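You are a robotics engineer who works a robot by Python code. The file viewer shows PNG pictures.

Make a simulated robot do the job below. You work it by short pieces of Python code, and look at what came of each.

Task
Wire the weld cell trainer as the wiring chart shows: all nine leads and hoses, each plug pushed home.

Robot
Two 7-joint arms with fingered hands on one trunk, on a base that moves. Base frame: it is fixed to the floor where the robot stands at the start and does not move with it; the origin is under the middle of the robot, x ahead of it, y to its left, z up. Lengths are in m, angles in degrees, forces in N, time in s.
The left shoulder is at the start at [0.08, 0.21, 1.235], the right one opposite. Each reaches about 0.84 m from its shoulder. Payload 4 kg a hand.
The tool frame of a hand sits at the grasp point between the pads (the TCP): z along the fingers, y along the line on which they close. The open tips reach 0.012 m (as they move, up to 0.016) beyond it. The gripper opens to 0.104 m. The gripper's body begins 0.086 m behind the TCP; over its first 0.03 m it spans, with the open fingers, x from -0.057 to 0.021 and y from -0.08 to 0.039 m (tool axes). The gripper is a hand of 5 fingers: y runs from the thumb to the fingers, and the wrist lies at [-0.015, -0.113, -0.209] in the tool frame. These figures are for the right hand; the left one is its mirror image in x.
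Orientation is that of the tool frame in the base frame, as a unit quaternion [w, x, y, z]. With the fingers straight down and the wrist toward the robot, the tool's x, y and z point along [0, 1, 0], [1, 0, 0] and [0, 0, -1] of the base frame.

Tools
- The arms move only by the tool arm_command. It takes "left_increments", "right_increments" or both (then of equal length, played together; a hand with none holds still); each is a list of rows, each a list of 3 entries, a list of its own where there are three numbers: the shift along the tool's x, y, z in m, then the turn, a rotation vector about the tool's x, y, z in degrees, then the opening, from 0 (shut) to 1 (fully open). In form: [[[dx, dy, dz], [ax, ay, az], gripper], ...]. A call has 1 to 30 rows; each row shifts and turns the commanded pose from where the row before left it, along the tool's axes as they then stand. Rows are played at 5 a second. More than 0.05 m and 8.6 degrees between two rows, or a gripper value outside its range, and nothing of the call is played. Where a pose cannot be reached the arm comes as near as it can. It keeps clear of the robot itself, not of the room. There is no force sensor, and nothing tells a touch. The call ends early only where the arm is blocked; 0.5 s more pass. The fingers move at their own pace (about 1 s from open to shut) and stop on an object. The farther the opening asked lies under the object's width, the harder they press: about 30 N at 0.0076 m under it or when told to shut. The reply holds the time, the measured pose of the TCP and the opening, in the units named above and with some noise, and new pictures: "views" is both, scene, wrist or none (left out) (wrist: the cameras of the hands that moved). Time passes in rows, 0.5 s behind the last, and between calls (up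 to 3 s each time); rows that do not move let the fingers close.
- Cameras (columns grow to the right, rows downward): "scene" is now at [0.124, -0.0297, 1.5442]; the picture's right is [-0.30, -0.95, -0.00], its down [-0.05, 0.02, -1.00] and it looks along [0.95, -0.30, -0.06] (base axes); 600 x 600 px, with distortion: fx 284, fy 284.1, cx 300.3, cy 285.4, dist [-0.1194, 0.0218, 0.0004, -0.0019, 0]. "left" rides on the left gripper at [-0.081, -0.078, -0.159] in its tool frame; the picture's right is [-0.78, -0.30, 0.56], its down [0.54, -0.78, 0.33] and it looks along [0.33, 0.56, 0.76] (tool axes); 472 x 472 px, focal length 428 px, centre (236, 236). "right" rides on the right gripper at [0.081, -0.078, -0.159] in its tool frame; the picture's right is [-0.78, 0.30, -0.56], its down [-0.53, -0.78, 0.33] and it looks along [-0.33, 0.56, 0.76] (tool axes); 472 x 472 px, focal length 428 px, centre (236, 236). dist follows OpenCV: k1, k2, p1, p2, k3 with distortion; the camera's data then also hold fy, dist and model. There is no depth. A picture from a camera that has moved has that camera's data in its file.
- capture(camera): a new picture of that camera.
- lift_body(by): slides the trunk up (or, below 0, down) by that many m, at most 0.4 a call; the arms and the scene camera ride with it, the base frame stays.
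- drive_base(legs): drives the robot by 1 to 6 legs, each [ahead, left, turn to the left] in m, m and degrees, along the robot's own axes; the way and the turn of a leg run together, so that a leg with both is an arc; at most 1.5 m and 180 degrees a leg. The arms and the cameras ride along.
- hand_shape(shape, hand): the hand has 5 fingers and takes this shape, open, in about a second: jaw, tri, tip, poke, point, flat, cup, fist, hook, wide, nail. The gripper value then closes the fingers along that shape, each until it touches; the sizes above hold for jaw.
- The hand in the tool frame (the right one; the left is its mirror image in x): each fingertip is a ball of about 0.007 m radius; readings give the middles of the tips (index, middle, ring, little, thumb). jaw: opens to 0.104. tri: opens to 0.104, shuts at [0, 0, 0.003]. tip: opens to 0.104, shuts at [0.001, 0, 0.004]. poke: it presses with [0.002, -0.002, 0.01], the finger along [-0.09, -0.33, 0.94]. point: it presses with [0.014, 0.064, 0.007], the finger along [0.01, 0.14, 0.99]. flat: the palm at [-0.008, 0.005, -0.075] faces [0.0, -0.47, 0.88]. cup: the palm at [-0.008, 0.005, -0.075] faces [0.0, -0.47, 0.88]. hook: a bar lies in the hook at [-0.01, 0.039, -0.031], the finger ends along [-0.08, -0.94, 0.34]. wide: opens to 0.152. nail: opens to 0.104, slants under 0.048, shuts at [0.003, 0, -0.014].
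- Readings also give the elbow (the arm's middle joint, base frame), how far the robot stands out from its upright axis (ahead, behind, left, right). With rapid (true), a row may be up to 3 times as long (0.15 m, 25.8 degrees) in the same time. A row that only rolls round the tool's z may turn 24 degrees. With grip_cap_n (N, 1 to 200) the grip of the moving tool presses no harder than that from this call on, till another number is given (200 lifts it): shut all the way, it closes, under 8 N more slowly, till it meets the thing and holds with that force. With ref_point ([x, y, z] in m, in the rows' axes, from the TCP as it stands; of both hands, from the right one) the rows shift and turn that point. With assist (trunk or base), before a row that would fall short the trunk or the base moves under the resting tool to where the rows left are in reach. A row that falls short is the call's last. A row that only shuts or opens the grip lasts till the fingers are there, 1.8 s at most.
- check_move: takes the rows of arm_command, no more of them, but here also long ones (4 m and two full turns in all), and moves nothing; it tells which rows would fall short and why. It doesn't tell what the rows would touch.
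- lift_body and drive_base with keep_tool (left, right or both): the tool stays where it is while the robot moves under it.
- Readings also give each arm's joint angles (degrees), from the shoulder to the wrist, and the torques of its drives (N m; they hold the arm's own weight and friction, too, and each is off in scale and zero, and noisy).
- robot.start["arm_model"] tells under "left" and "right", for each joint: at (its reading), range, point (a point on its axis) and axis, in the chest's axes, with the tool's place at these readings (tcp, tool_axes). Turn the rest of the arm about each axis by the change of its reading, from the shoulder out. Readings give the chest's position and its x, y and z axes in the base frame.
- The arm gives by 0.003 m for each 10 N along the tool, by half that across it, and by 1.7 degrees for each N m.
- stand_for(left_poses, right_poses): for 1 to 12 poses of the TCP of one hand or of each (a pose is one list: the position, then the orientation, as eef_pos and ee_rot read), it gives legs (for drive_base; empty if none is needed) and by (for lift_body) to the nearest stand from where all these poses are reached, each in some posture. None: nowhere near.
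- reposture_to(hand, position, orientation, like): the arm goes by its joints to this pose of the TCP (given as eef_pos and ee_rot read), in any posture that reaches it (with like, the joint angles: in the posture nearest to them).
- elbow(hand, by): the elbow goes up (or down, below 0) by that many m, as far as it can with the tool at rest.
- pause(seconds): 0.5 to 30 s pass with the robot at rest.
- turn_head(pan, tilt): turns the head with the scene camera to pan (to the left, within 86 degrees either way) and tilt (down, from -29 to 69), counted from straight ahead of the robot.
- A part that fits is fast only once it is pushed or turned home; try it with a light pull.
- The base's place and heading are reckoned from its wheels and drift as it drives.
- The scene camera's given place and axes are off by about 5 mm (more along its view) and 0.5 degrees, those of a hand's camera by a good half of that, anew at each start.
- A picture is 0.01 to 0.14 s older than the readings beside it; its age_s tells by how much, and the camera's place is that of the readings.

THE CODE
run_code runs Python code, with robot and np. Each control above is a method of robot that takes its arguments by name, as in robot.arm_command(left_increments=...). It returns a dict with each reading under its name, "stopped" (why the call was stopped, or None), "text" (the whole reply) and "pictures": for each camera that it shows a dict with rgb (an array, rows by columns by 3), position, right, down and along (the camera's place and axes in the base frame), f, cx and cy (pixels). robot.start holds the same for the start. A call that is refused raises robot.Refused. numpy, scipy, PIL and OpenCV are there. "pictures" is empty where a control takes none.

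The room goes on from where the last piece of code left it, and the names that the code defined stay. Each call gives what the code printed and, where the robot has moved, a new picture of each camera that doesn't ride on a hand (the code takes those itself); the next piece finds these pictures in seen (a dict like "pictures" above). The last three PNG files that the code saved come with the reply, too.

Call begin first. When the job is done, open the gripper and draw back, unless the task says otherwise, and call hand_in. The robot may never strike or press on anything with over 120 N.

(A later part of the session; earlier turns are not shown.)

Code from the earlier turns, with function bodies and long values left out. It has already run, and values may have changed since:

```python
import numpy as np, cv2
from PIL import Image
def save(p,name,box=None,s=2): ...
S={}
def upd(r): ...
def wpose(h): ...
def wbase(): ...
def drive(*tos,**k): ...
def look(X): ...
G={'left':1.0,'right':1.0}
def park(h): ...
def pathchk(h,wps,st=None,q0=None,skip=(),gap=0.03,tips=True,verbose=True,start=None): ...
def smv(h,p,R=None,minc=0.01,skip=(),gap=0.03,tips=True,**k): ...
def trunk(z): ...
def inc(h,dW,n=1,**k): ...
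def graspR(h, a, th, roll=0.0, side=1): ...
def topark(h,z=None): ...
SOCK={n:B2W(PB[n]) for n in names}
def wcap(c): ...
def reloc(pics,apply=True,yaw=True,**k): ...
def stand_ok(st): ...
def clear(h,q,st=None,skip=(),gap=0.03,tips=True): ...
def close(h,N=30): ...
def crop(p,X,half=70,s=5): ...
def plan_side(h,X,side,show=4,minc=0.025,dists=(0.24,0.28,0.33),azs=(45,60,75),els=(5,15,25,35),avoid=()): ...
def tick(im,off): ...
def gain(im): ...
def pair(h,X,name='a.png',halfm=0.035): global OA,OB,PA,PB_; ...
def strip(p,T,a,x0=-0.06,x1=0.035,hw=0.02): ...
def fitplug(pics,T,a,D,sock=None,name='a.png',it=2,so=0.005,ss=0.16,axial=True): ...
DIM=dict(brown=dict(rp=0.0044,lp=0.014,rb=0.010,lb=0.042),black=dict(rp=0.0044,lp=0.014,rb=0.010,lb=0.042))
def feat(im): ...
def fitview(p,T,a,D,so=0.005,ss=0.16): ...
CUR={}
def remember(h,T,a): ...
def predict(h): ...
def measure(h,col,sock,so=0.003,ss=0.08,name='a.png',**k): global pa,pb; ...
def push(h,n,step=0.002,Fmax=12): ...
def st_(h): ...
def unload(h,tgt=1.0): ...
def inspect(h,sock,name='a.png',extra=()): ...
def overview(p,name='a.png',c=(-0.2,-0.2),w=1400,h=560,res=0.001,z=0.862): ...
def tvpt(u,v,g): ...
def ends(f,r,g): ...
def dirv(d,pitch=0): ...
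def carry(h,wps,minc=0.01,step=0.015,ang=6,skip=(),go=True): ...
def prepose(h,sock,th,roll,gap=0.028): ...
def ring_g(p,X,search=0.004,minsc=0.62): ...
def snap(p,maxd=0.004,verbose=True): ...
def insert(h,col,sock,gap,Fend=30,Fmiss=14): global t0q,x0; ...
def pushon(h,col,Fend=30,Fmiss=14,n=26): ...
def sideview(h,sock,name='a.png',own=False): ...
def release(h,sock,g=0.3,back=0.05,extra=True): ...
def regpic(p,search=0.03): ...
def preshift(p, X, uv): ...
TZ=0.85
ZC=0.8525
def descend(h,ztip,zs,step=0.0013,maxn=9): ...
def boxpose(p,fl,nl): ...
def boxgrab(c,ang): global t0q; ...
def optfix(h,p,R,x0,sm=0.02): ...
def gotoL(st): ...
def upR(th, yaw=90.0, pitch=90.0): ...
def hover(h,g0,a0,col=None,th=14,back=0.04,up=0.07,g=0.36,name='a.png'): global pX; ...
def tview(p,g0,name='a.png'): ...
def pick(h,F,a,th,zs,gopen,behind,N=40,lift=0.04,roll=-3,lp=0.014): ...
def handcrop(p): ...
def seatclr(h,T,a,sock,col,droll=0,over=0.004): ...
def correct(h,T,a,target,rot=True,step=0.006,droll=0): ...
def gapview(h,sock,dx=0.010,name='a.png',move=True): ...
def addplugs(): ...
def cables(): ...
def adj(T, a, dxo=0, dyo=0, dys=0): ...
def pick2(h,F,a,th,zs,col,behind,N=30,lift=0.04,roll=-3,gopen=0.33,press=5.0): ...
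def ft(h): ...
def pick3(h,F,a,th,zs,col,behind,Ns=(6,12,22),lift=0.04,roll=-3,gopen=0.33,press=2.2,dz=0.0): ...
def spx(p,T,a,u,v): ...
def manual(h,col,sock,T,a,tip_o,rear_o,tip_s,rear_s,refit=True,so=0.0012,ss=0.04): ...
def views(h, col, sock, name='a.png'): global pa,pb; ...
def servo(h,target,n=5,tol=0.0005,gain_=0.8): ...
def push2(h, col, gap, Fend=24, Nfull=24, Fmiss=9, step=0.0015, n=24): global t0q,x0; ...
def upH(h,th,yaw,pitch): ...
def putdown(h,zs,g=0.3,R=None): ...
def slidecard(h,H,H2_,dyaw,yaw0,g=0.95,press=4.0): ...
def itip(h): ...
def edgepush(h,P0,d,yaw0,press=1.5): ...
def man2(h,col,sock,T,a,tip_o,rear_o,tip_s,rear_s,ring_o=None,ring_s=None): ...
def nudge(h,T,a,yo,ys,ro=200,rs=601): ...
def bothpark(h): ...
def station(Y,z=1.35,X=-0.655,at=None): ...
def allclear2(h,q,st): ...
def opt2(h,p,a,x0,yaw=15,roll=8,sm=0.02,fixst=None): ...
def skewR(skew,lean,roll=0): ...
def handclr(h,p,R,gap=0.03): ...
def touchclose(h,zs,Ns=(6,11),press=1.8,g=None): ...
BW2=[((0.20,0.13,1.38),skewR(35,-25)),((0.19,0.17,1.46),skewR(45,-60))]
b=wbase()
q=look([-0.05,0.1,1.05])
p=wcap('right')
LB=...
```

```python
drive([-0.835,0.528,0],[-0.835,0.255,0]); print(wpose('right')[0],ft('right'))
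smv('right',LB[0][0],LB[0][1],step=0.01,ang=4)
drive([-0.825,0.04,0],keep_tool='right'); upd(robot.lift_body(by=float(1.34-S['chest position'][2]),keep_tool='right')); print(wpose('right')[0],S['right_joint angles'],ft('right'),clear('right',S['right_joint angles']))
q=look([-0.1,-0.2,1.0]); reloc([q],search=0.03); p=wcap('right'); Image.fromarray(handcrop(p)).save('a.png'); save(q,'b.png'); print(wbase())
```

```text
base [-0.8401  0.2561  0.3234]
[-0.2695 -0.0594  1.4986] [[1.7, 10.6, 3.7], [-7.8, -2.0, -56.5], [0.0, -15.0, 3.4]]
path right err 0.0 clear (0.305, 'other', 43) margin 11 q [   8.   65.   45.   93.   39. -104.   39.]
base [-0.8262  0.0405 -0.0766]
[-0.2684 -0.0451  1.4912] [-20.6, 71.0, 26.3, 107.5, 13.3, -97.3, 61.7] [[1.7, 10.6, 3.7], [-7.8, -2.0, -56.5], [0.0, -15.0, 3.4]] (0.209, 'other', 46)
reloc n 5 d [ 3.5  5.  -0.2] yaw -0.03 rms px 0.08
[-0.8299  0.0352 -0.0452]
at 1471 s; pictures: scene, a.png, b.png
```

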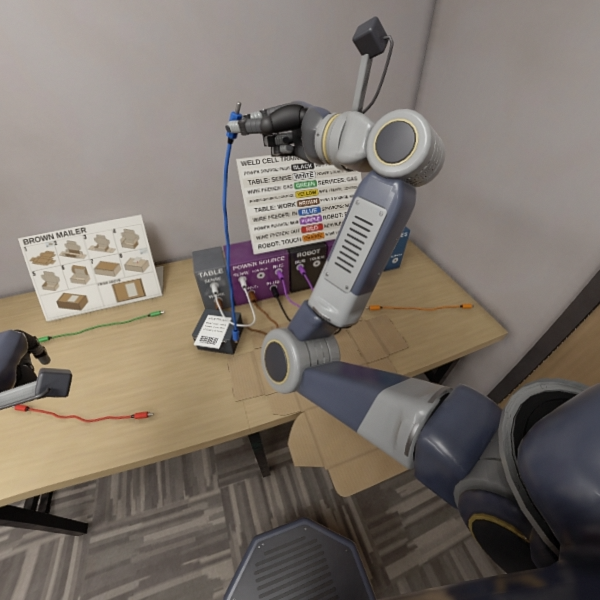

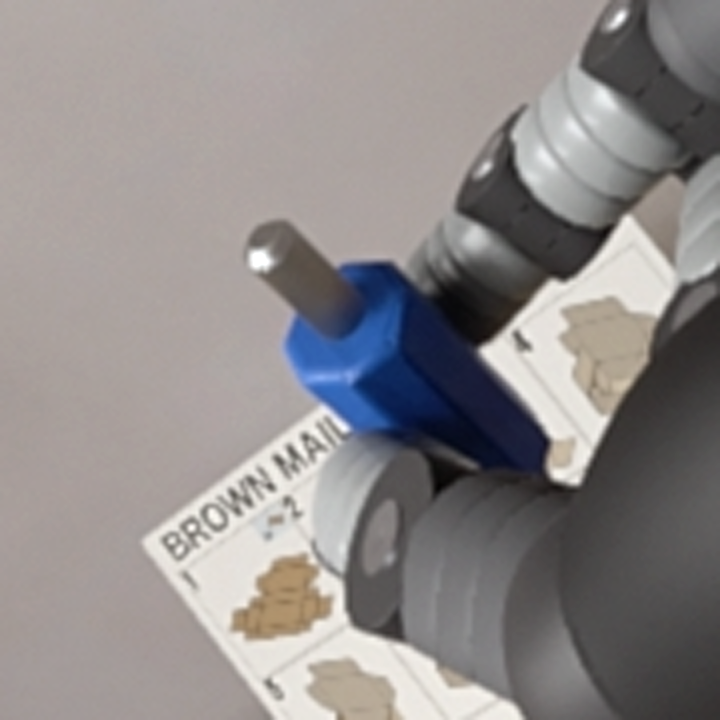

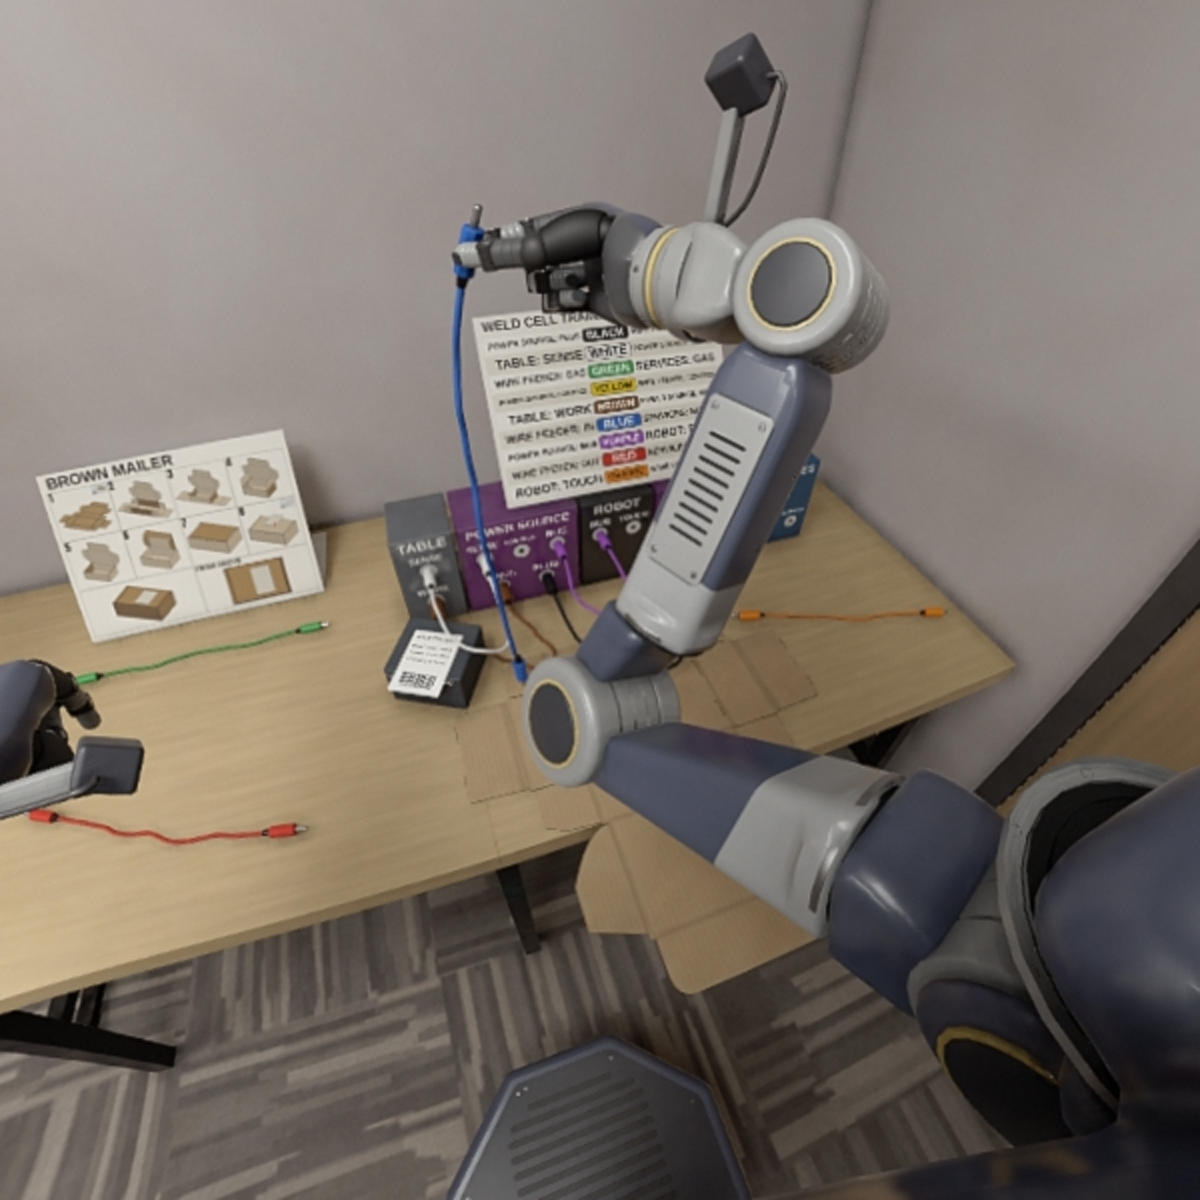

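```python
LB=[((-0.28,-0.08,1.42),skewR(28,-80)),((-0.28,-0.11,1.35),skewR(32,-75)),((-0.29,-0.22,1.22),skewR(50,-60)),((-0.30,-0.36,1.06),skewR(80,-30)),((-0.27,-0.45,0.94),skewR(105,0))]
carry('right',LB,step=0.013,ang=5,skip=('table','card')); print(ft('right'))
q=look([-0.25,-0.25,0.86]); p=wcap('right'); save(p,'a.png'); overview(q,'b.png',c=(-0.25,-0.35),w=1200,h=700,res=0.0008)
```

```text
path right err 0.0001 clear (0.172, 'trainer', 21) margin 17 q [  7.  53.  34.  39. -63. -80.  82.]
end err [ 4.4 -1.1  0.9] 0.4 width 0.0102 [6.6, 52.6, 33.3, 40.3, -62.2, -80.5, 81.2]
[[0.6, 10.1, 3.9], [-7.8, -2.0, -56.5], [0.9, -14.6, 3.2]]
at 1488 s; pictures: scene, a.png, b.png
```

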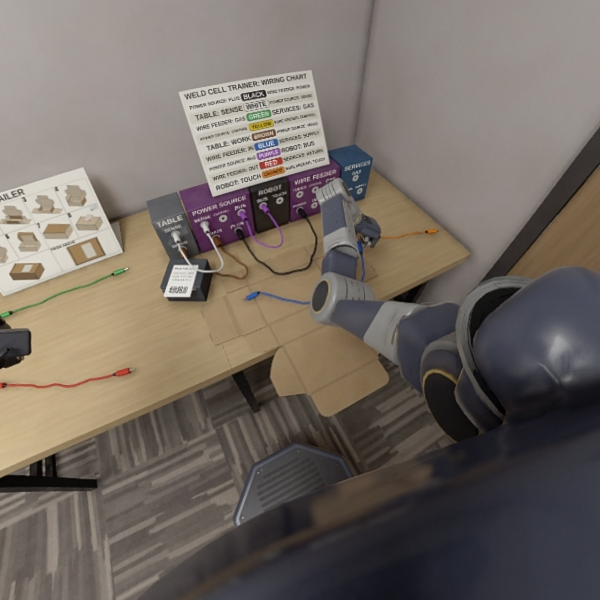

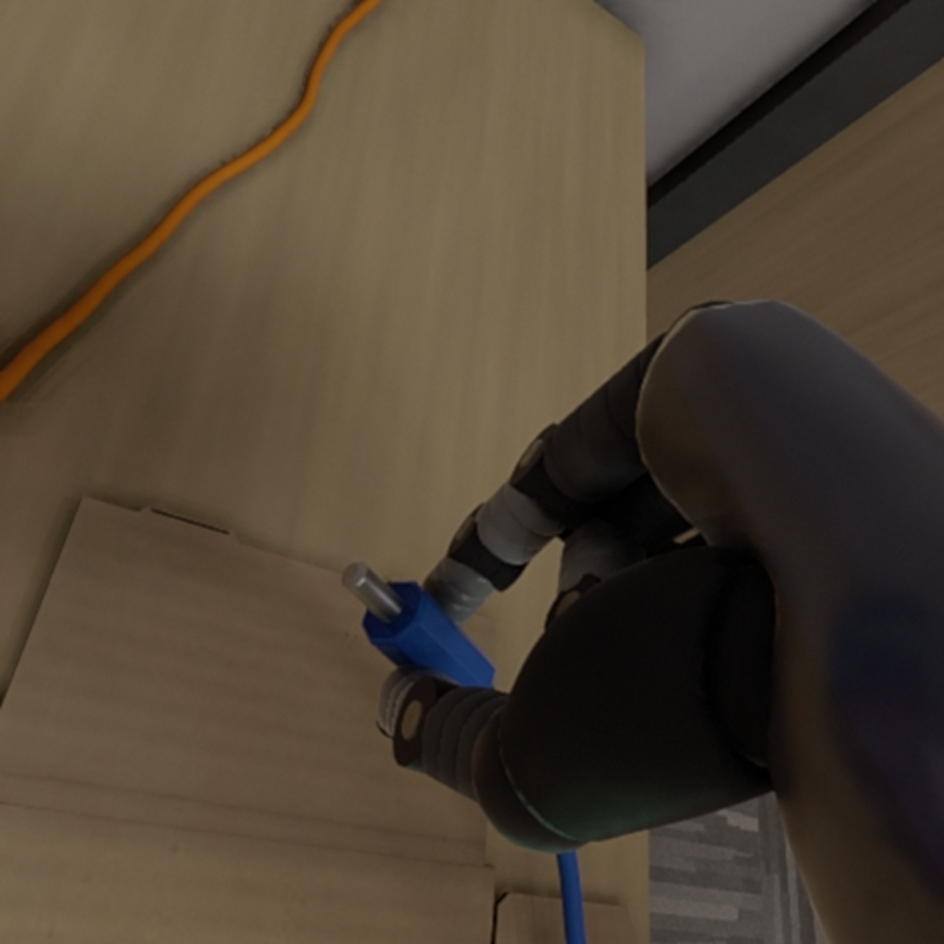

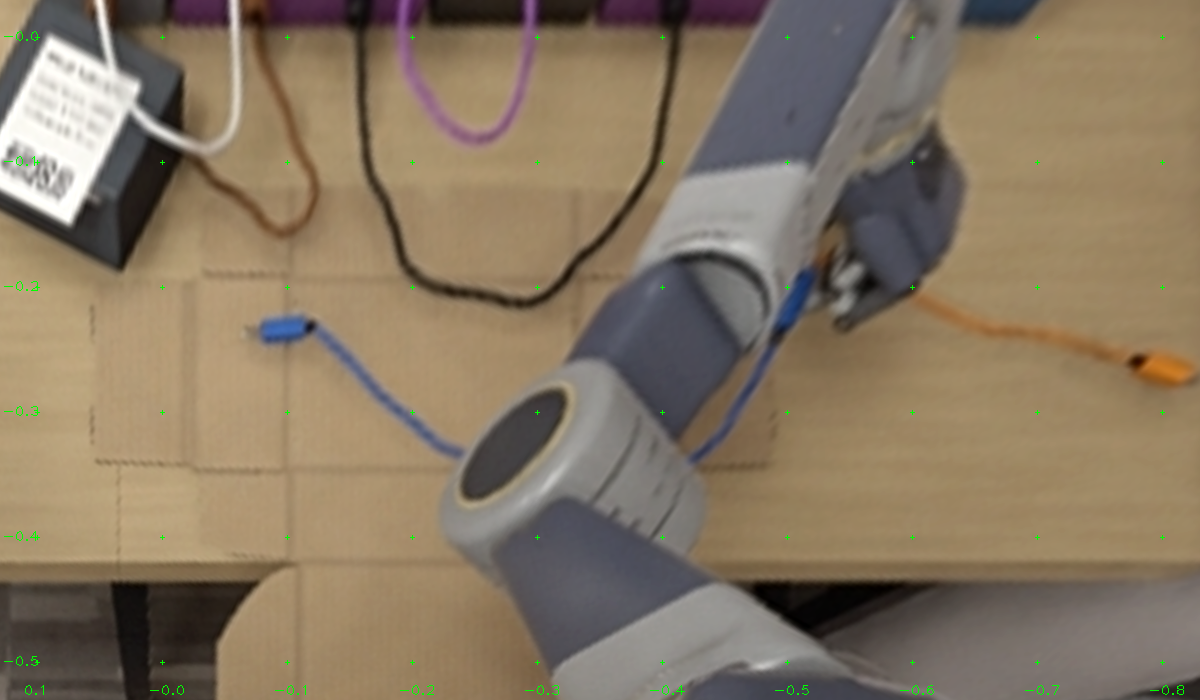

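```python
print(clear('left',S['left_joint angles'],np.r_[wbase(),1.28]))
trunk(1.285); smv('right',[-0.255,-0.44,0.88],skewR(103,10),skip=('table','card'),step=0.008,ang=3)
putdown('right',ZC+0.003); inc('right',[-0.05,0.02,0.08],4); trunk(1.36)
G['left']=0.3; topark('right'); topark('left'); print(S['left_joint angles'],S['right_joint angles'])
q=look([-0.25,-0.25,0.86]); reloc([q]); overview(q,'b.png',c=(-0.25,-0.35),w=1200,h=700,res=0.0008)
```

```text
(0.306, 'table', 2)
path right err 0.0001 clear (0.121, 'trainer', 21) margin 8 q [ 14.  66.  31.  10. -67. -82.  88.]
path right err 0.0 clear (0.19, 'card', 46) margin 14 q [-13.  33.  30. 105. -10. -91. -13.]
right [9.5, 29.6, 0.4, 106.2, -0.4, -92.6, -0.1] [-0.2878 -0.2407  1.1215]
path left err 0.0 clear (0.259, 'table', 2) margin 10 q [ 63.  68. -83. 105.  38. -73.  50.]
left [30.3, 32.3, -25.2, 105.8, 8.8, -91.8, 10.4] [-0.285   0.3103  1.1224]
[30.3, 32.3, -25.2, 105.8, 8.8, -91.8, 10.4] [9.4, 29.6, 0.6, 106.3, -0.3, -92.6, -0.2]
reloc n 4 d [ 1.1 -0.9 -0.1] yaw -0.21 rms px 0.12
at 1508 s; pictures: scene, b.png
```

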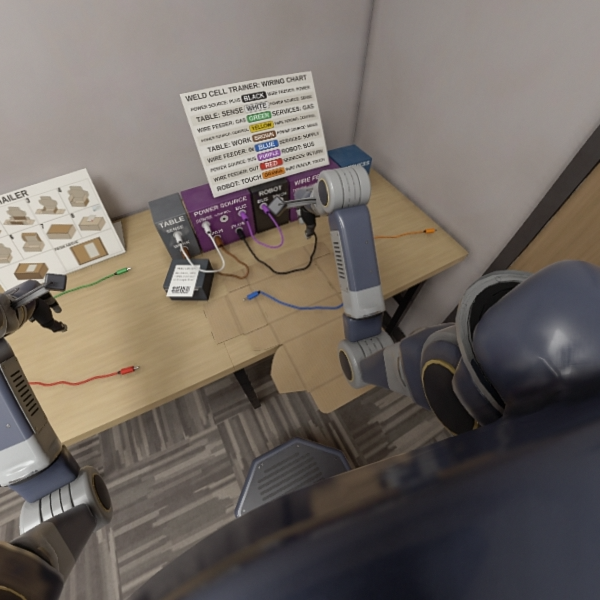

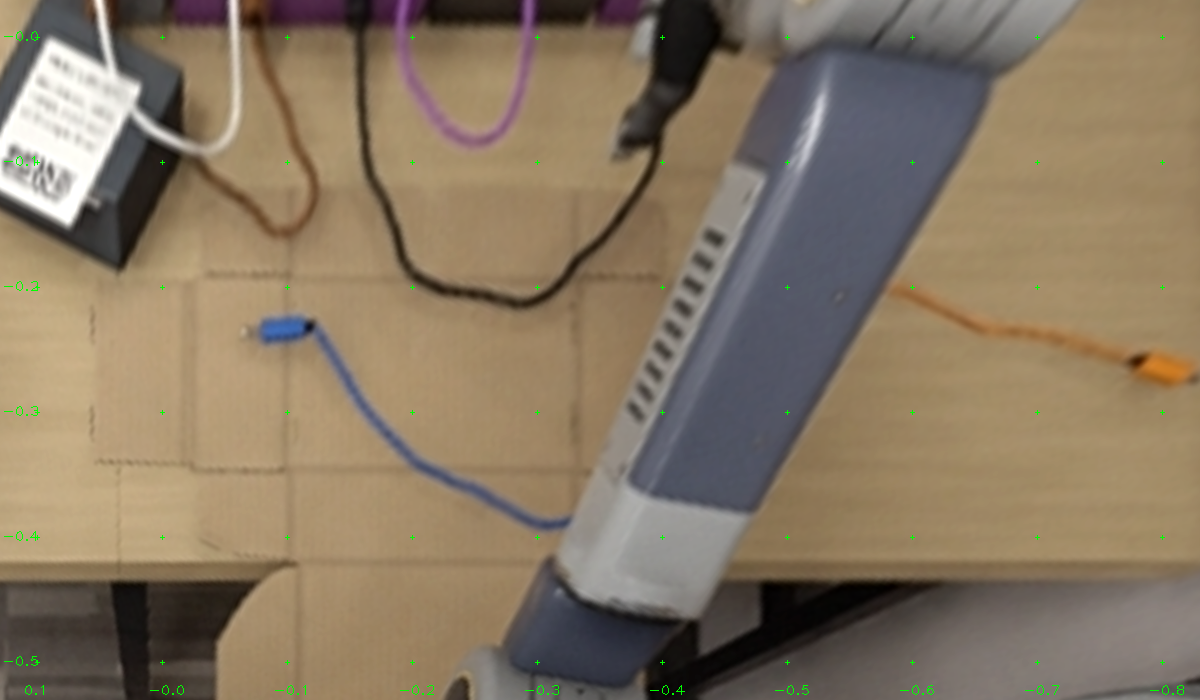

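```python
park('left'); p=station(-0.37,z=1.34,at=(-0.22,-0.45)); Image.open('a.png').save('b.png')
g0=np.array([-0.155,-0.468,TZ+0.0085]); a0=dirv(73)
hover('right',g0,a0,th=8,g=0.33)
```

```text
left [10.9, 29.9, -0.7, 105.5, 0.7, -92.3, 0.0] [-0.2876  0.3101  1.1226]
base [-0.7119 -0.3701  0.1684]
base [-0.6578 -0.3753  0.0684]
reloc n 12 d [0.9 6.2 0.2] yaw 0.56 rms px 0.08
base [-0.6587 -0.3749 -0.5885] 0.058
path right err 0.0 clear (0.066, 'table', 1) margin 25 q [ -6.   6.  -8.  98. -12. -68.  35.]
at 1519 s; pictures: scene, b.png, a.png
```

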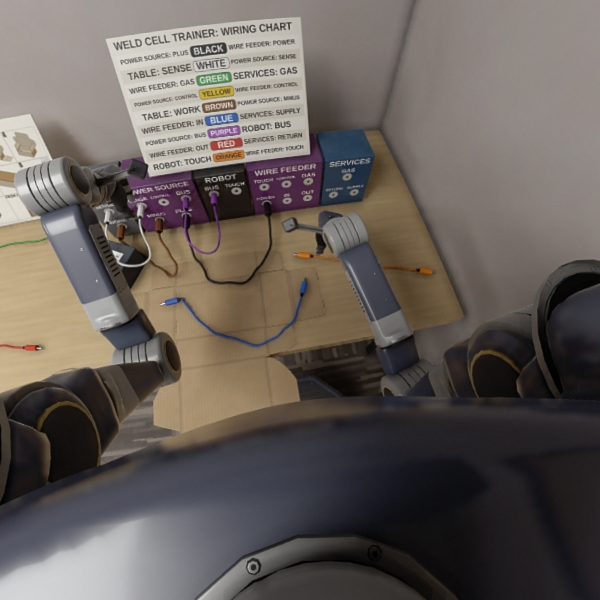

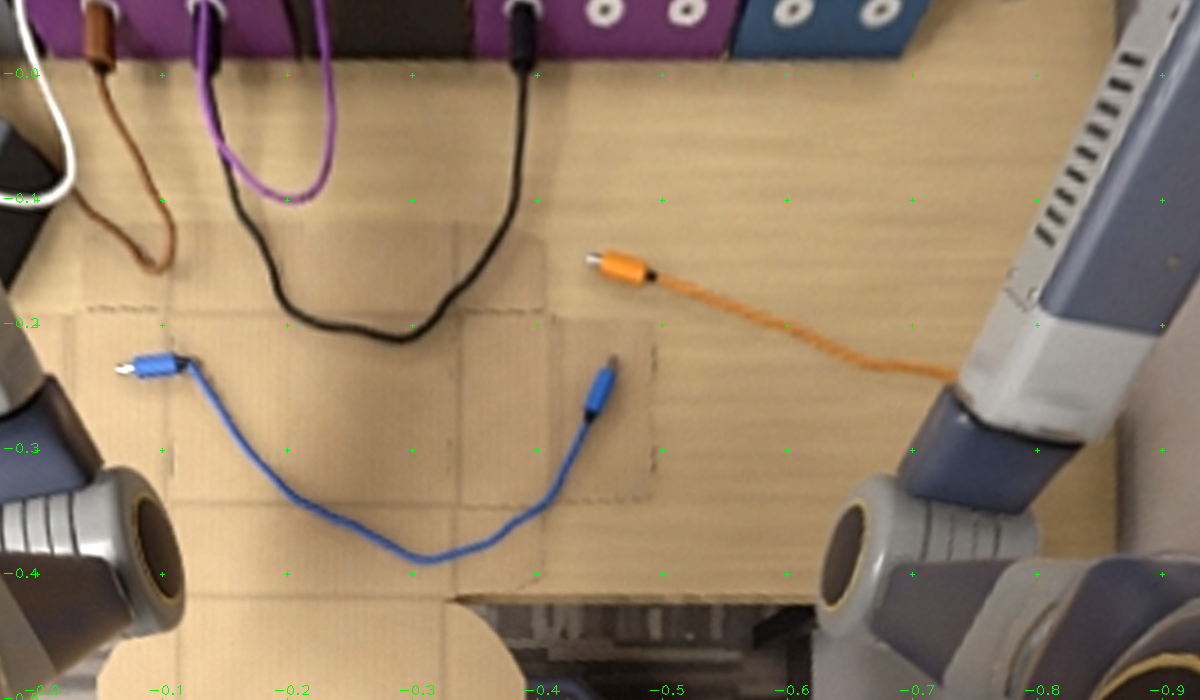

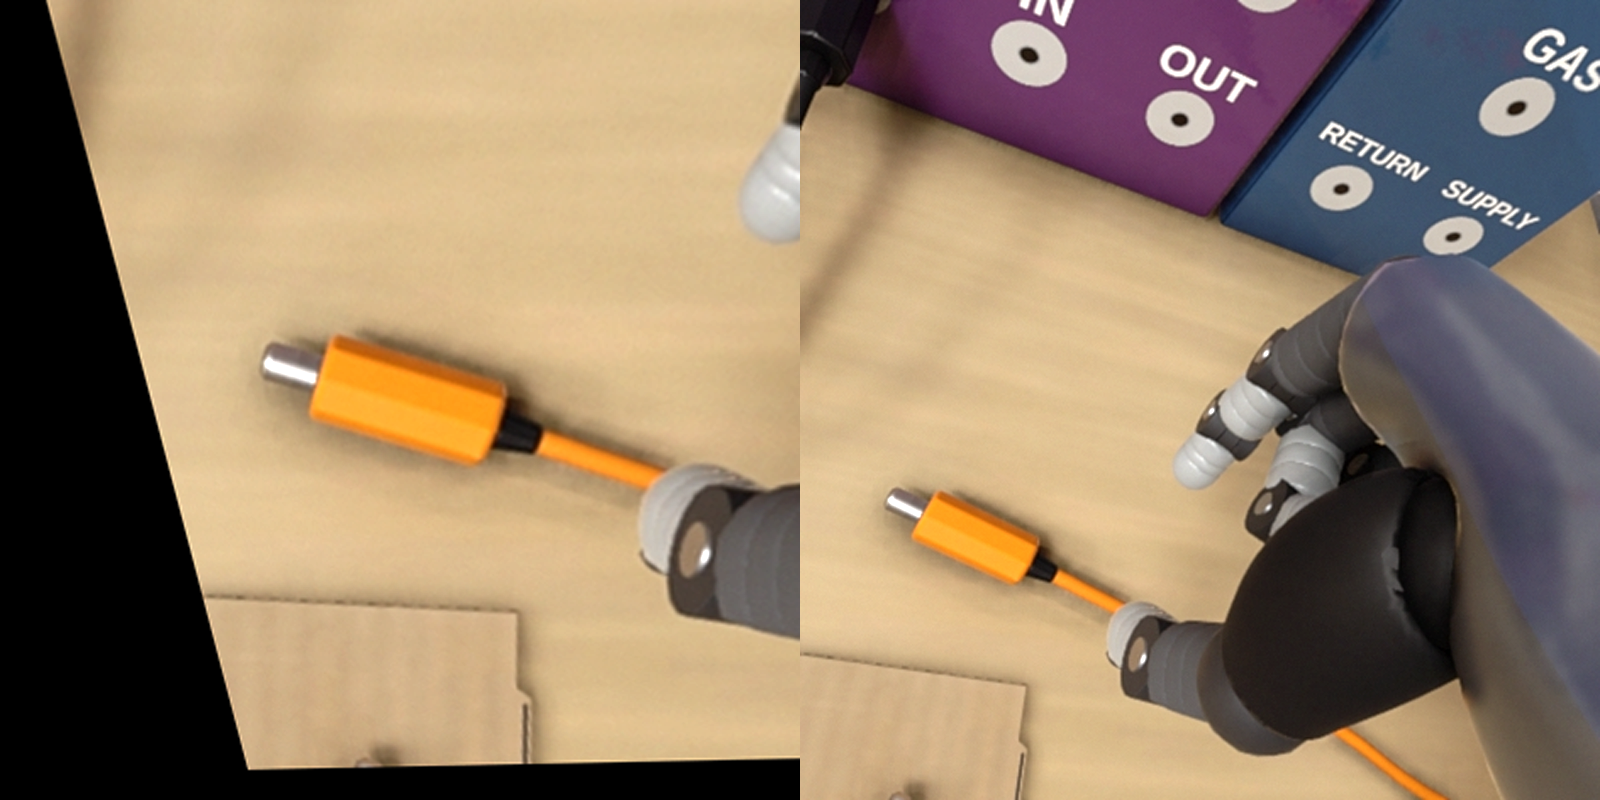

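```python
DIM['orange']=dict(rp=0.0038,lp=0.011,rb=0.009,lb=0.036)
OW=[((-0.2,-0.46,0.93),graspR('right',dirv(80),8)),((-0.29,-0.455,0.93),graspR('right',dirv(92),8)),((-0.365,-0.475,0.90),graspR('right',dirv(103),8))]
e,w,q=pathchk('right',OW+[((-0.365,-0.475,0.86),OW[-1][1])],start=wpose('right'),skip=('table','card'))
if e<0.002:
    F_,a_=ends((323,377),(495,424),g0)
    pick3('right',F_,a_,8,TZ,'orange',0.019,Ns=(6,11),press=1.8,roll=-1)
    carry('right',OW,skip=('table','card'),step=0.012); save(wcap('right'),'b.png')
```

```text
path right err 0.0 clear (0.133, 'pl_F_POWER', 3) margin 27 q [-16. -33.  -2. 112.   5. -41.   4.]
front [-0.1505 -0.4527  0.8585] len 0.0357 dir 74.7
path right err 0.0 clear (0.1, 'pl_F_POWER', 3) margin 49 q [-10.   7. -10.  90. -16. -62.  41.]
0.8614|-2.5 0.8595|-2.1 0.8585|-1.8 tips [0.8588 0.9084 0.8585]
6 0.0102 [[0.9, 10.9, 3.8], [-7.9, -3.4, -59.5], [-0.5, -15.1, 3.3]] [0.8575 0.9187 0.8574] [ 2.2  0.6 -2.9]
11 0.0098 [[2.3, 11.7, 4.6], [-7.9, -3.4, -59.5], [0.7, -14.1, 3.7]] [0.8568 0.9185 0.857 ] [ 1.   0.3 -2.1]
lifted 0.0097 [[2.3, 11.7, 4.6], [-7.9, -3.4, -59.5], [1.3, -13.9, 3.3]]
path right err 0.0002 clear (0.11, 'pl_F_POWER', 3) margin 27 q [-16. -34.  -2. 120.   4. -49.   5.]
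end err [ 0.8  1.3 -0.8] 0.1 width 0.0095 [-16.5, -33.8, -1.9, 120.1, 3.5, -48.7, 5.5]
at 1534 s; pictures: scene, a.png, b.png
```

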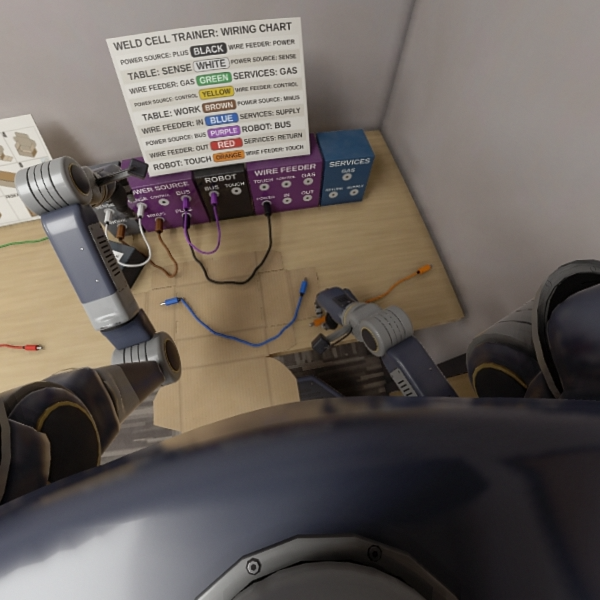

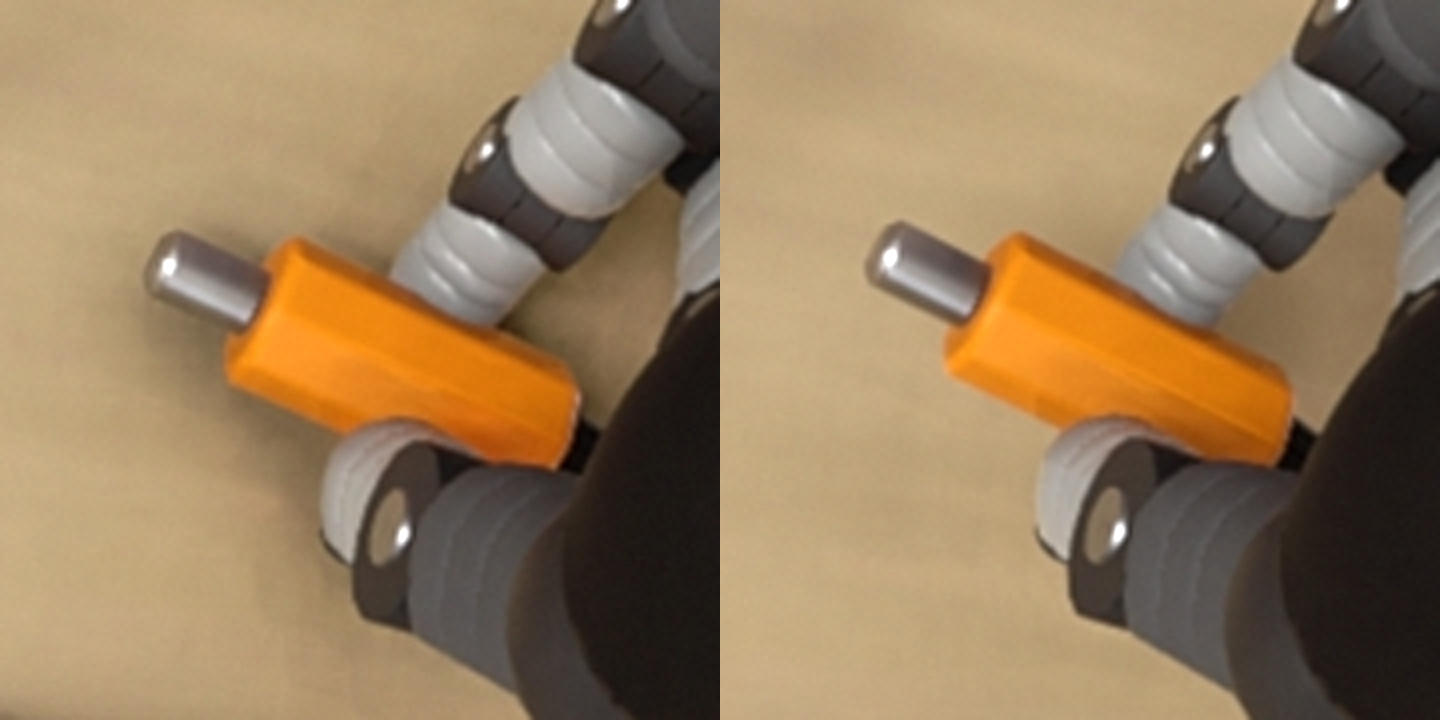

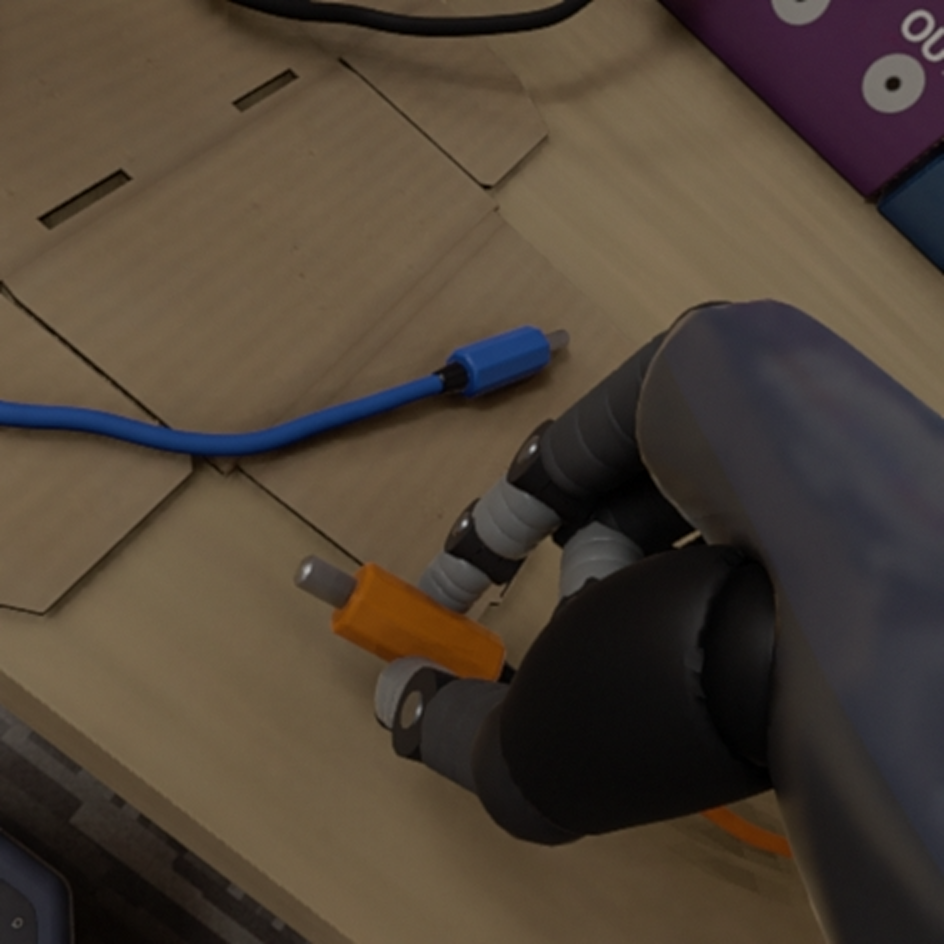

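```python
inc('right',[-0.006,0,0],2); putdown('right',TZ,g=0.26)
DIM['blue']=dict(rp=0.0028,lp=0.013,rb=0.0078,lb=0.036)
g0=np.array([-0.253,-0.451,ZC+0.0075]); a0=dirv(-22)
p=wcap('right'); save(p,'b.png')
smv('right',[-0.33,-0.45,0.97],graspR('right',dirv(40),12),skip=('card',))
hover('right',g0,a0,th=16,g=0.33)
```

```text
path right err 0.0002 clear (0.069, 'table', 1) margin 21 q [ 22. -17. -65. 116. -53. -93.  84.]
path right err 0.0001 clear (0.066, 'table', 1) margin 9 q [  88.  -38. -106.   79.  -74. -106.  132.]
at 1544 s; pictures: scene, b.png, a.png
```

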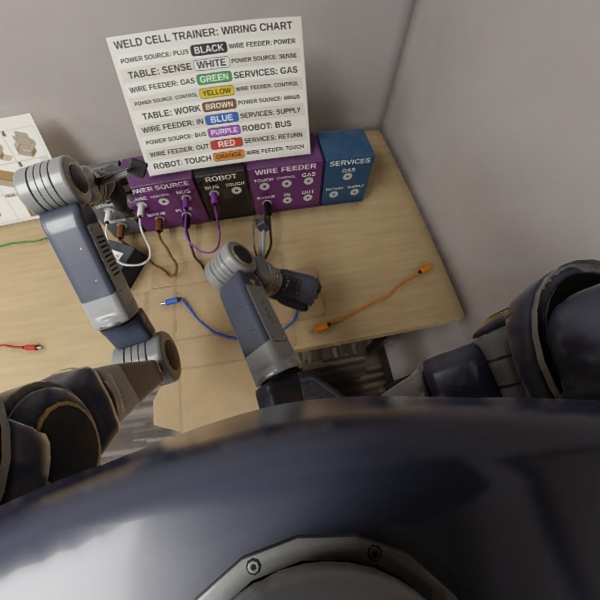

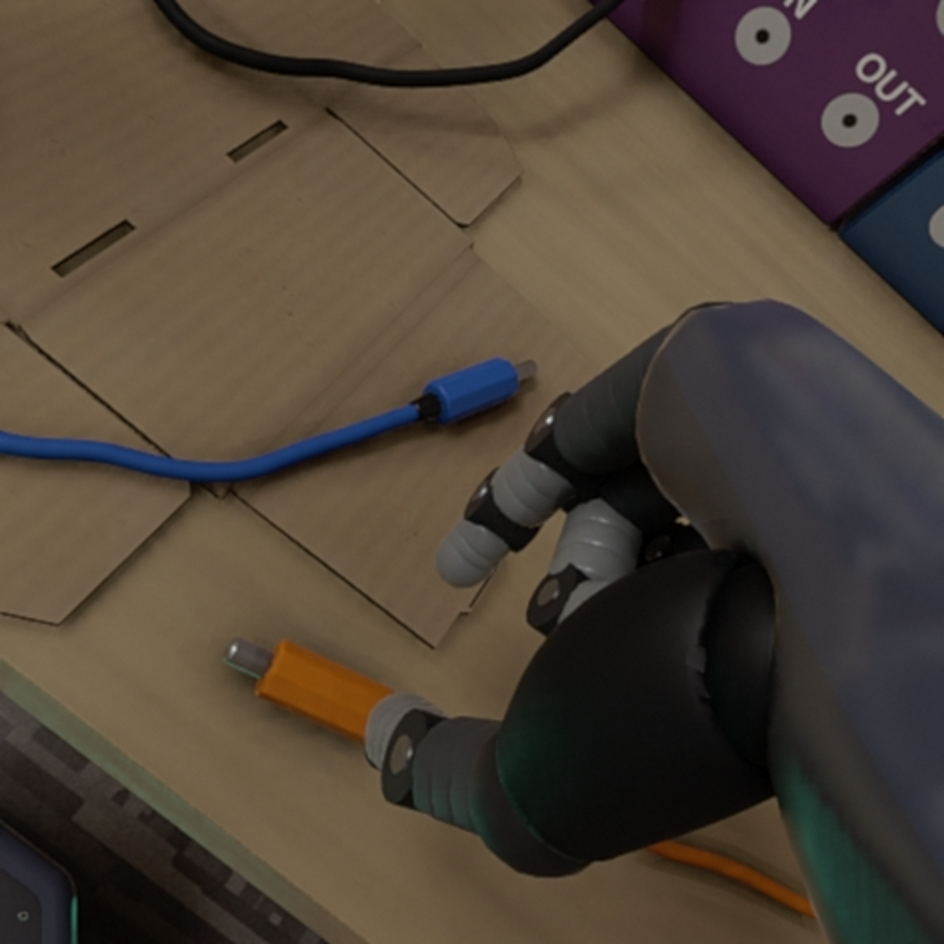

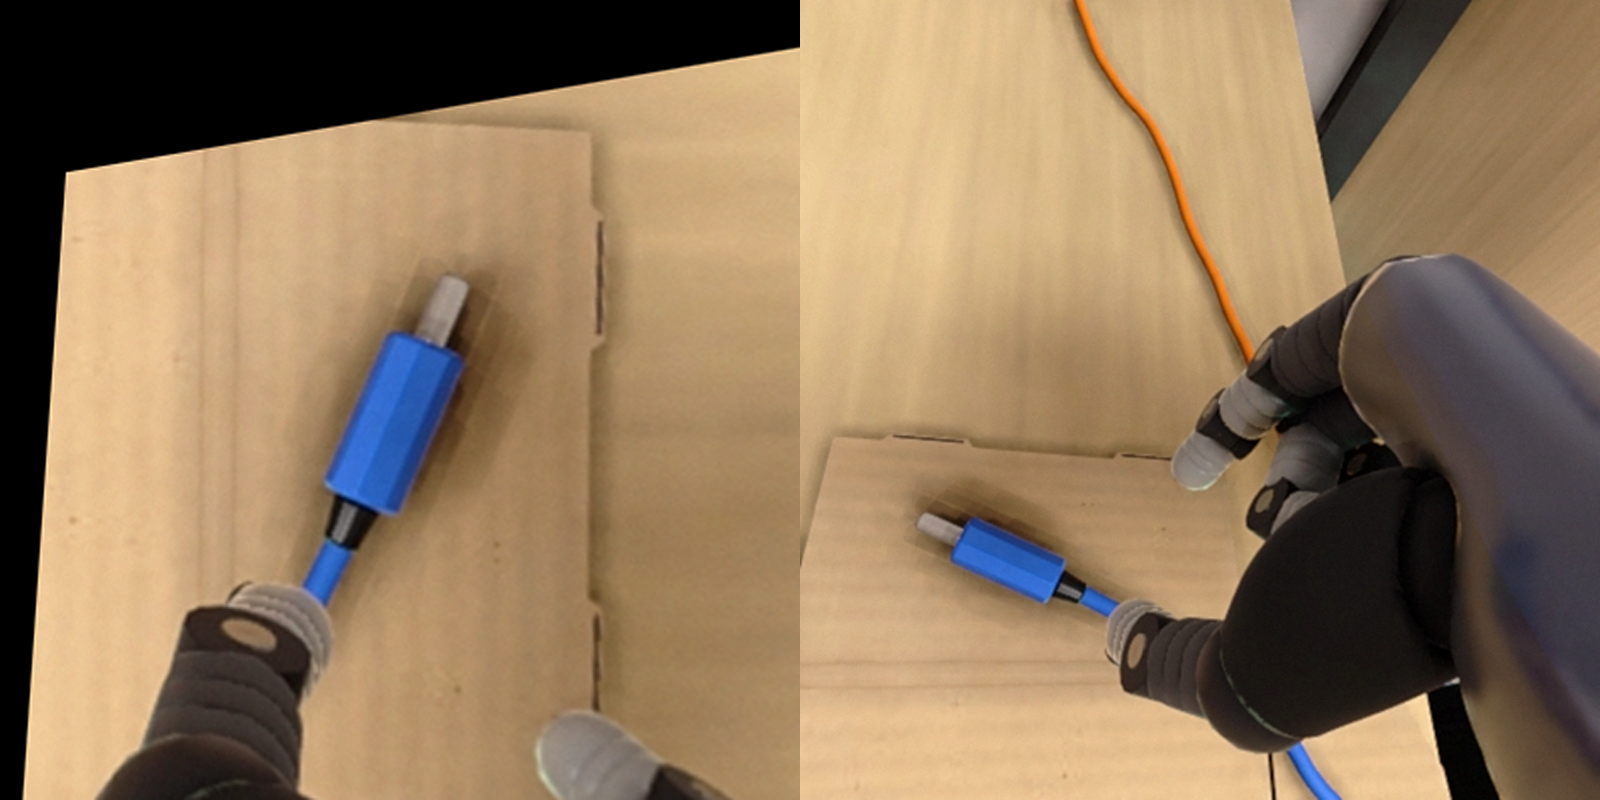

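```python
DIM['blue']=dict(rp=0.003,lp=0.014,rb=0.008,lb=0.034)
F_,a_=ends((428,343),(363,501),g0)
print(S['right_joint angles'],clear('right',S['right_joint angles'],tips=False),S['right_elbow'] if 'right_elbow' in S else [k for k in S])
Rg=graspR('right',a_,16,-1); CUR['at']=Rg.T@a_; CUR['Tt']=np.array([0,0,0.0035])+CUR['at']*0.034
pi_,Ri=prepose('right','S_SUPPLY',16,10,gap=0.035)
BW=[(F_-a_*0.02,Rg),((-0.22,-0.5,0.91),Rg),((-0.13,-0.63,0.92),graspR('right',dirv(-8),16,8)),(pi_,Ri),(pi_+[0.052,0,0],Ri)]
for n in range(1,6): pathchk('right',BW[:n],start=wpose('right'),skip=('table','card'))
```

```text
front [-0.2417 -0.4567  0.86  ] len 0.0342 dir -22.4
[86.0, -44.6, -97.5, 79.8, -82.0, -99.8, 131.0] (0.087, 'table', 4) [1.7152, -1.3291, 1.1244]
path right err 0.0 clear (0.1, 'other', 37) margin 10 q [ 97. -42. -98.  64. -81. -91. 138.]
path right err 0.0 clear (0.1, 'other', 37) margin 2 q [ 105.  -43. -101.   72.  -83.  -91.  125.]
path right err 0.1319 clear (0.1, 'other', 37) margin 1 q [ 106.  -26. -100.   87.  -55.  -82.   88.]
path right err 0.2465 clear (0.1, 'other', 37) margin 1 q [ 106.  -20. -100.   83.  -45.  -81.   76.]
path right err 0.3124 clear (0.1, 'other', 37) margin 1 q [ 106.  -22. -100.   80.  -47.  -80.   73.]
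at 1544 s; pictures: none, as the robot has not moved
```

```python
inc('right',[0,0,0.08],4)
smv('right',[-0.30,-0.50,1.03],graspR('right',dirv(50),12),skip=('card',)); print(S['right_joint angles'])
topark('right'); print(S['right_joint angles'])
p=station(-0.19,z=1.33,X=-0.70)
hover('right',g0,a0,th=16,g=0.33); print(S['right_joint angles'])
```

```text
path right err 0.0001 clear (0.094, 'other', 36) margin 10 q [ 47. -23. -71. 130. -45. -86.  48.]
[45.8, -22.3, -70.5, 130.3, -45.4, -86.9, 49.2]
path right err 0.0002 clear (0.061, 'rwall', 46) margin 15 q [ 52.  45. -57. 105.  22. -86.  28.]
right [10.1, 29.8, -0.3, 105.7, 0.0, -92.4, 0.2] [-0.1168 -0.6516  1.1014]
[10.1, 29.8, -0.3, 105.7, 0.0, -92.4, 0.2]
base [-0.7124 -0.1926  0.0115]
base [-0.7024 -0.194   0.0115]
reloc n 10 d [-0.  -1.5 -0.1] yaw -0.02 rms px 0.06
base [-0.7024 -0.1927  0.0309] 0.102
path right err 0.0 clear (0.066, 'table', 1) margin 2 q [ -15.   11.   -3.   93.  -40. -113.  121.]
[-15.0, 10.6, -2.9, 93.9, -40.5, -113.7, 121.7]
at 1564 s; pictures: scene, a.png
```

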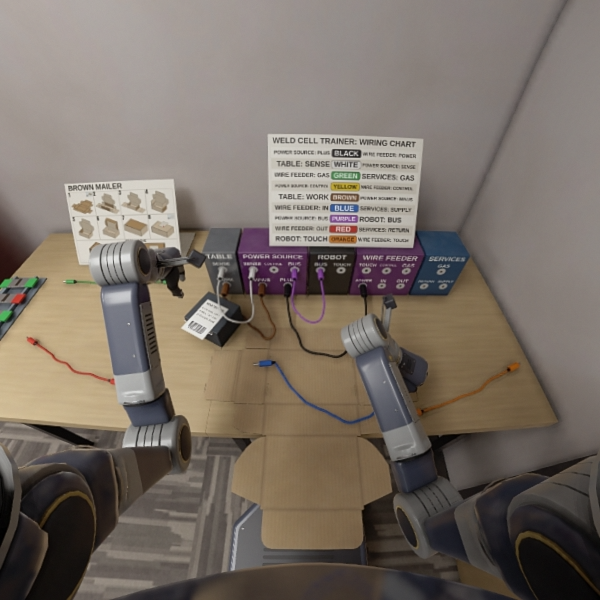

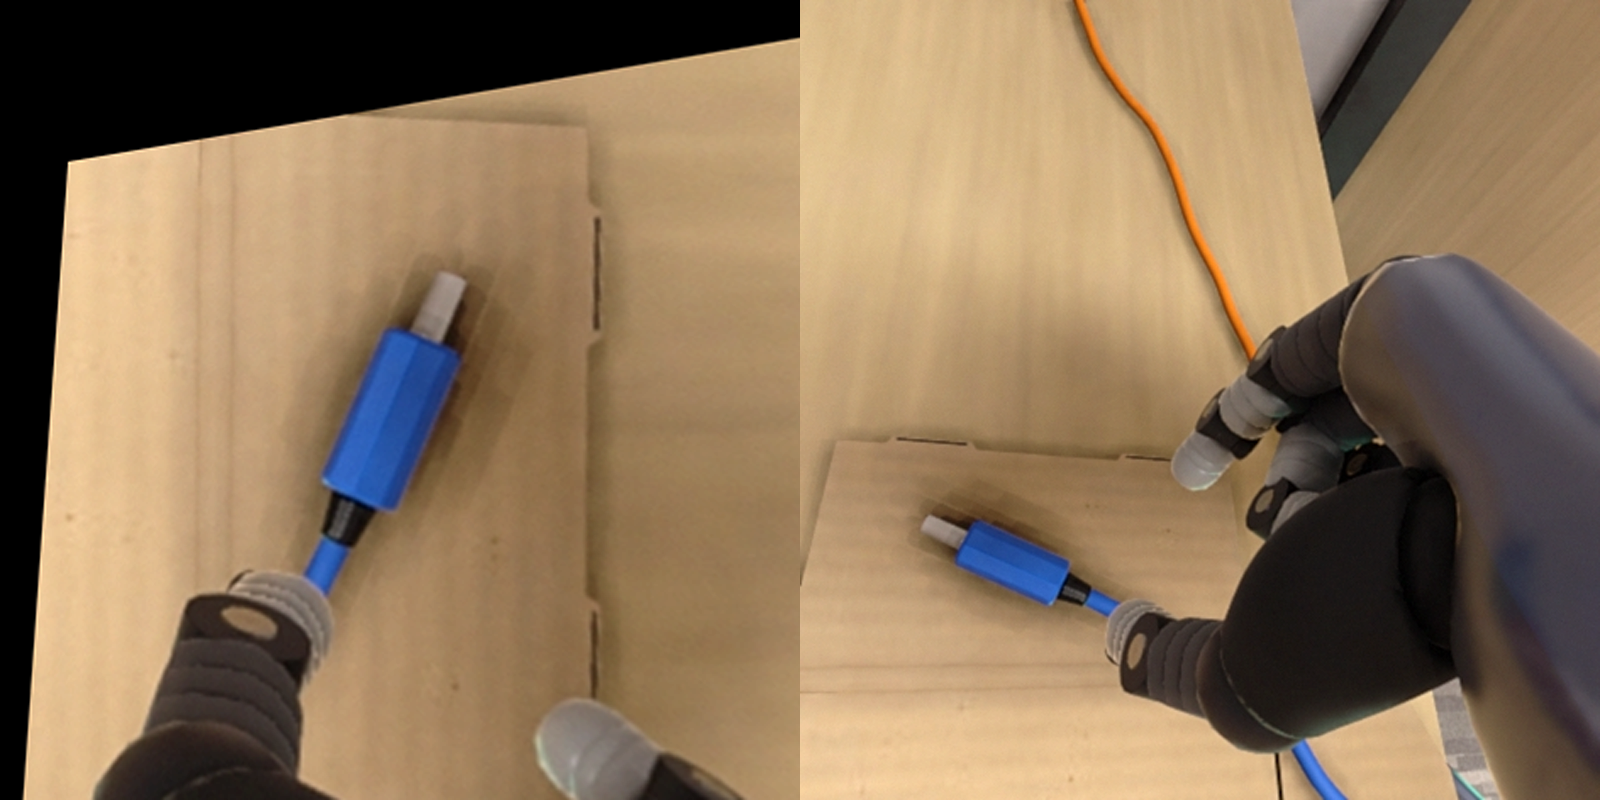

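```python
F_,a_=ends((425,339),(360,497),g0)
pick3('right',F_,a_,18,ZC,'blue',0.020,Ns=(6,11),press=1.8,roll=-1)
carry('right',[((-0.17,-0.56,0.92),graspR('right',dirv(-12),18,5))],step=0.012,skip=('table','card'))
drive([-0.71,-0.37,0],[-0.655,-0.37,0],keep_tool='right'); p=look([0,-0.4,0.93]); reloc([p]); print(wbase(),stand_ok(wbase()),S['right_joint angles'],ft('right'))
pi_,Ri=prepose('right','S_SUPPLY',18,10,gap=0.035)
carry('right',[(pi_,Ri)],step=0.012,skip=('table','card')); pathchk('right',[(pi_+[0.055,0,0],Ri)],skip=('table',),tips=False)
sv=plan_side('left',SOCK['S_SUPPLY']-[0.03,0,0],1,show=6,avoid=cables(),els=(5,15,25),azs=(50,60,75),minc=0.028,dists=(0.28,0.33,0.38))
```

```text
front [-0.2409 -0.4561  0.86  ] len 0.0342 dir -22.4
path right err 0.0 clear (0.199, 'trainer', 21) margin 4 q [ -13.   14.   -2.   84.  -41. -106.  125.]
0.8671|-1.1 0.8669|-1.4 0.8651|-1.6 0.8637|-0.1 0.8631|-2.2 0.8627|-1.7 0.8627|-4.2 0.8623|-5.6 tips [0.8623 0.9079 0.8625]
6 0.0079 [[0.8, 11.4, 5.1], [-8.9, -3.3, -55.8], [0.6, -15.2, 4.3]] [0.8625 0.9171 0.8628] [ 0.1 -3.1 -6.3]
11 0.0066 [[3.3, 9.7, 4.1], [-7.8, -1.9, -59.1], [-0.4, -14.1, 4.4]] [0.8641 0.9204 0.8623] [-0.1 -3.1 -6.1]
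lifted 0.0074 [[0.3, 11.8, 4.0], [-7.8, -3.1, -57.5], [1.4, -12.9, 2.4]]
path right err 0.0 clear (0.138, 'trainer', 21) margin 12 q [  4.  25.   5.  75. -35. -86.  98.]
end err [ 1.4  0.4 -1.2] 0.3 width 0.0069 [3.4, 24.6, 5.4, 76.0, -35.4, -86.4, 98.1]
base [-0.6547 -0.3716  0.4309]
reloc n 10 d [-0.1  3.   0.2] yaw 0.16 rms px 0.1
[-0.6544 -0.3726  0.2679] 0.054 [-19.8, 19.9, -1.1, 82.0, -36.5, -104.2, 120.8] [[1.7, 11.3, 4.4], [-8.1, -2.5, -57.2], [0.1, -14.2, 3.7]]
path right err 0.0 clear (0.049, 'trainer', 21) margin 14 q [ -2.  33.   4.  61. -30. -79.  97.]
end err [ 2.3 -1.  -0.6] 0.2 width 0.0067 [-2.3, 32.9, 4.2, 62.2, -29.8, -79.3, 97.4]
path right err 0.0001 clear (0.003, 'trainer', 3) margin 37 q [ -2.  45.   4.  43. -31. -73. 101.]
4.32 (0.33, 60, 5, 140) [  11.   50.  -97.   60.   51.   15. -101.] (0.042, 'other', 10)
4.37 (0.33, 60, 5, 160) [-10.  22. -33.  61. -77.  20. -40.] (0.038, 'other', 1)
4.41 (0.33, 60, 5, -180) [-62.  22.  44.  59.  82. -33. 110.] (0.043, 'other', 1)
4.49 (0.33, 50, 5, 140) [ -3.  25. -54.  65. -32.  -0. -52.] (0.028, 'other', 15)
4.85 (0.33, 50, 5, 100) [ 11.  45. -89.  59.  59.  13. -75.] (0.041, 'other', 15)
4.94 (0.38, 60, 5, -180) [-61.  11.  37.  70.  86. -32. 116.] (0.058, 'table', 21)
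at 1589 s; pictures: scene, a.png
```

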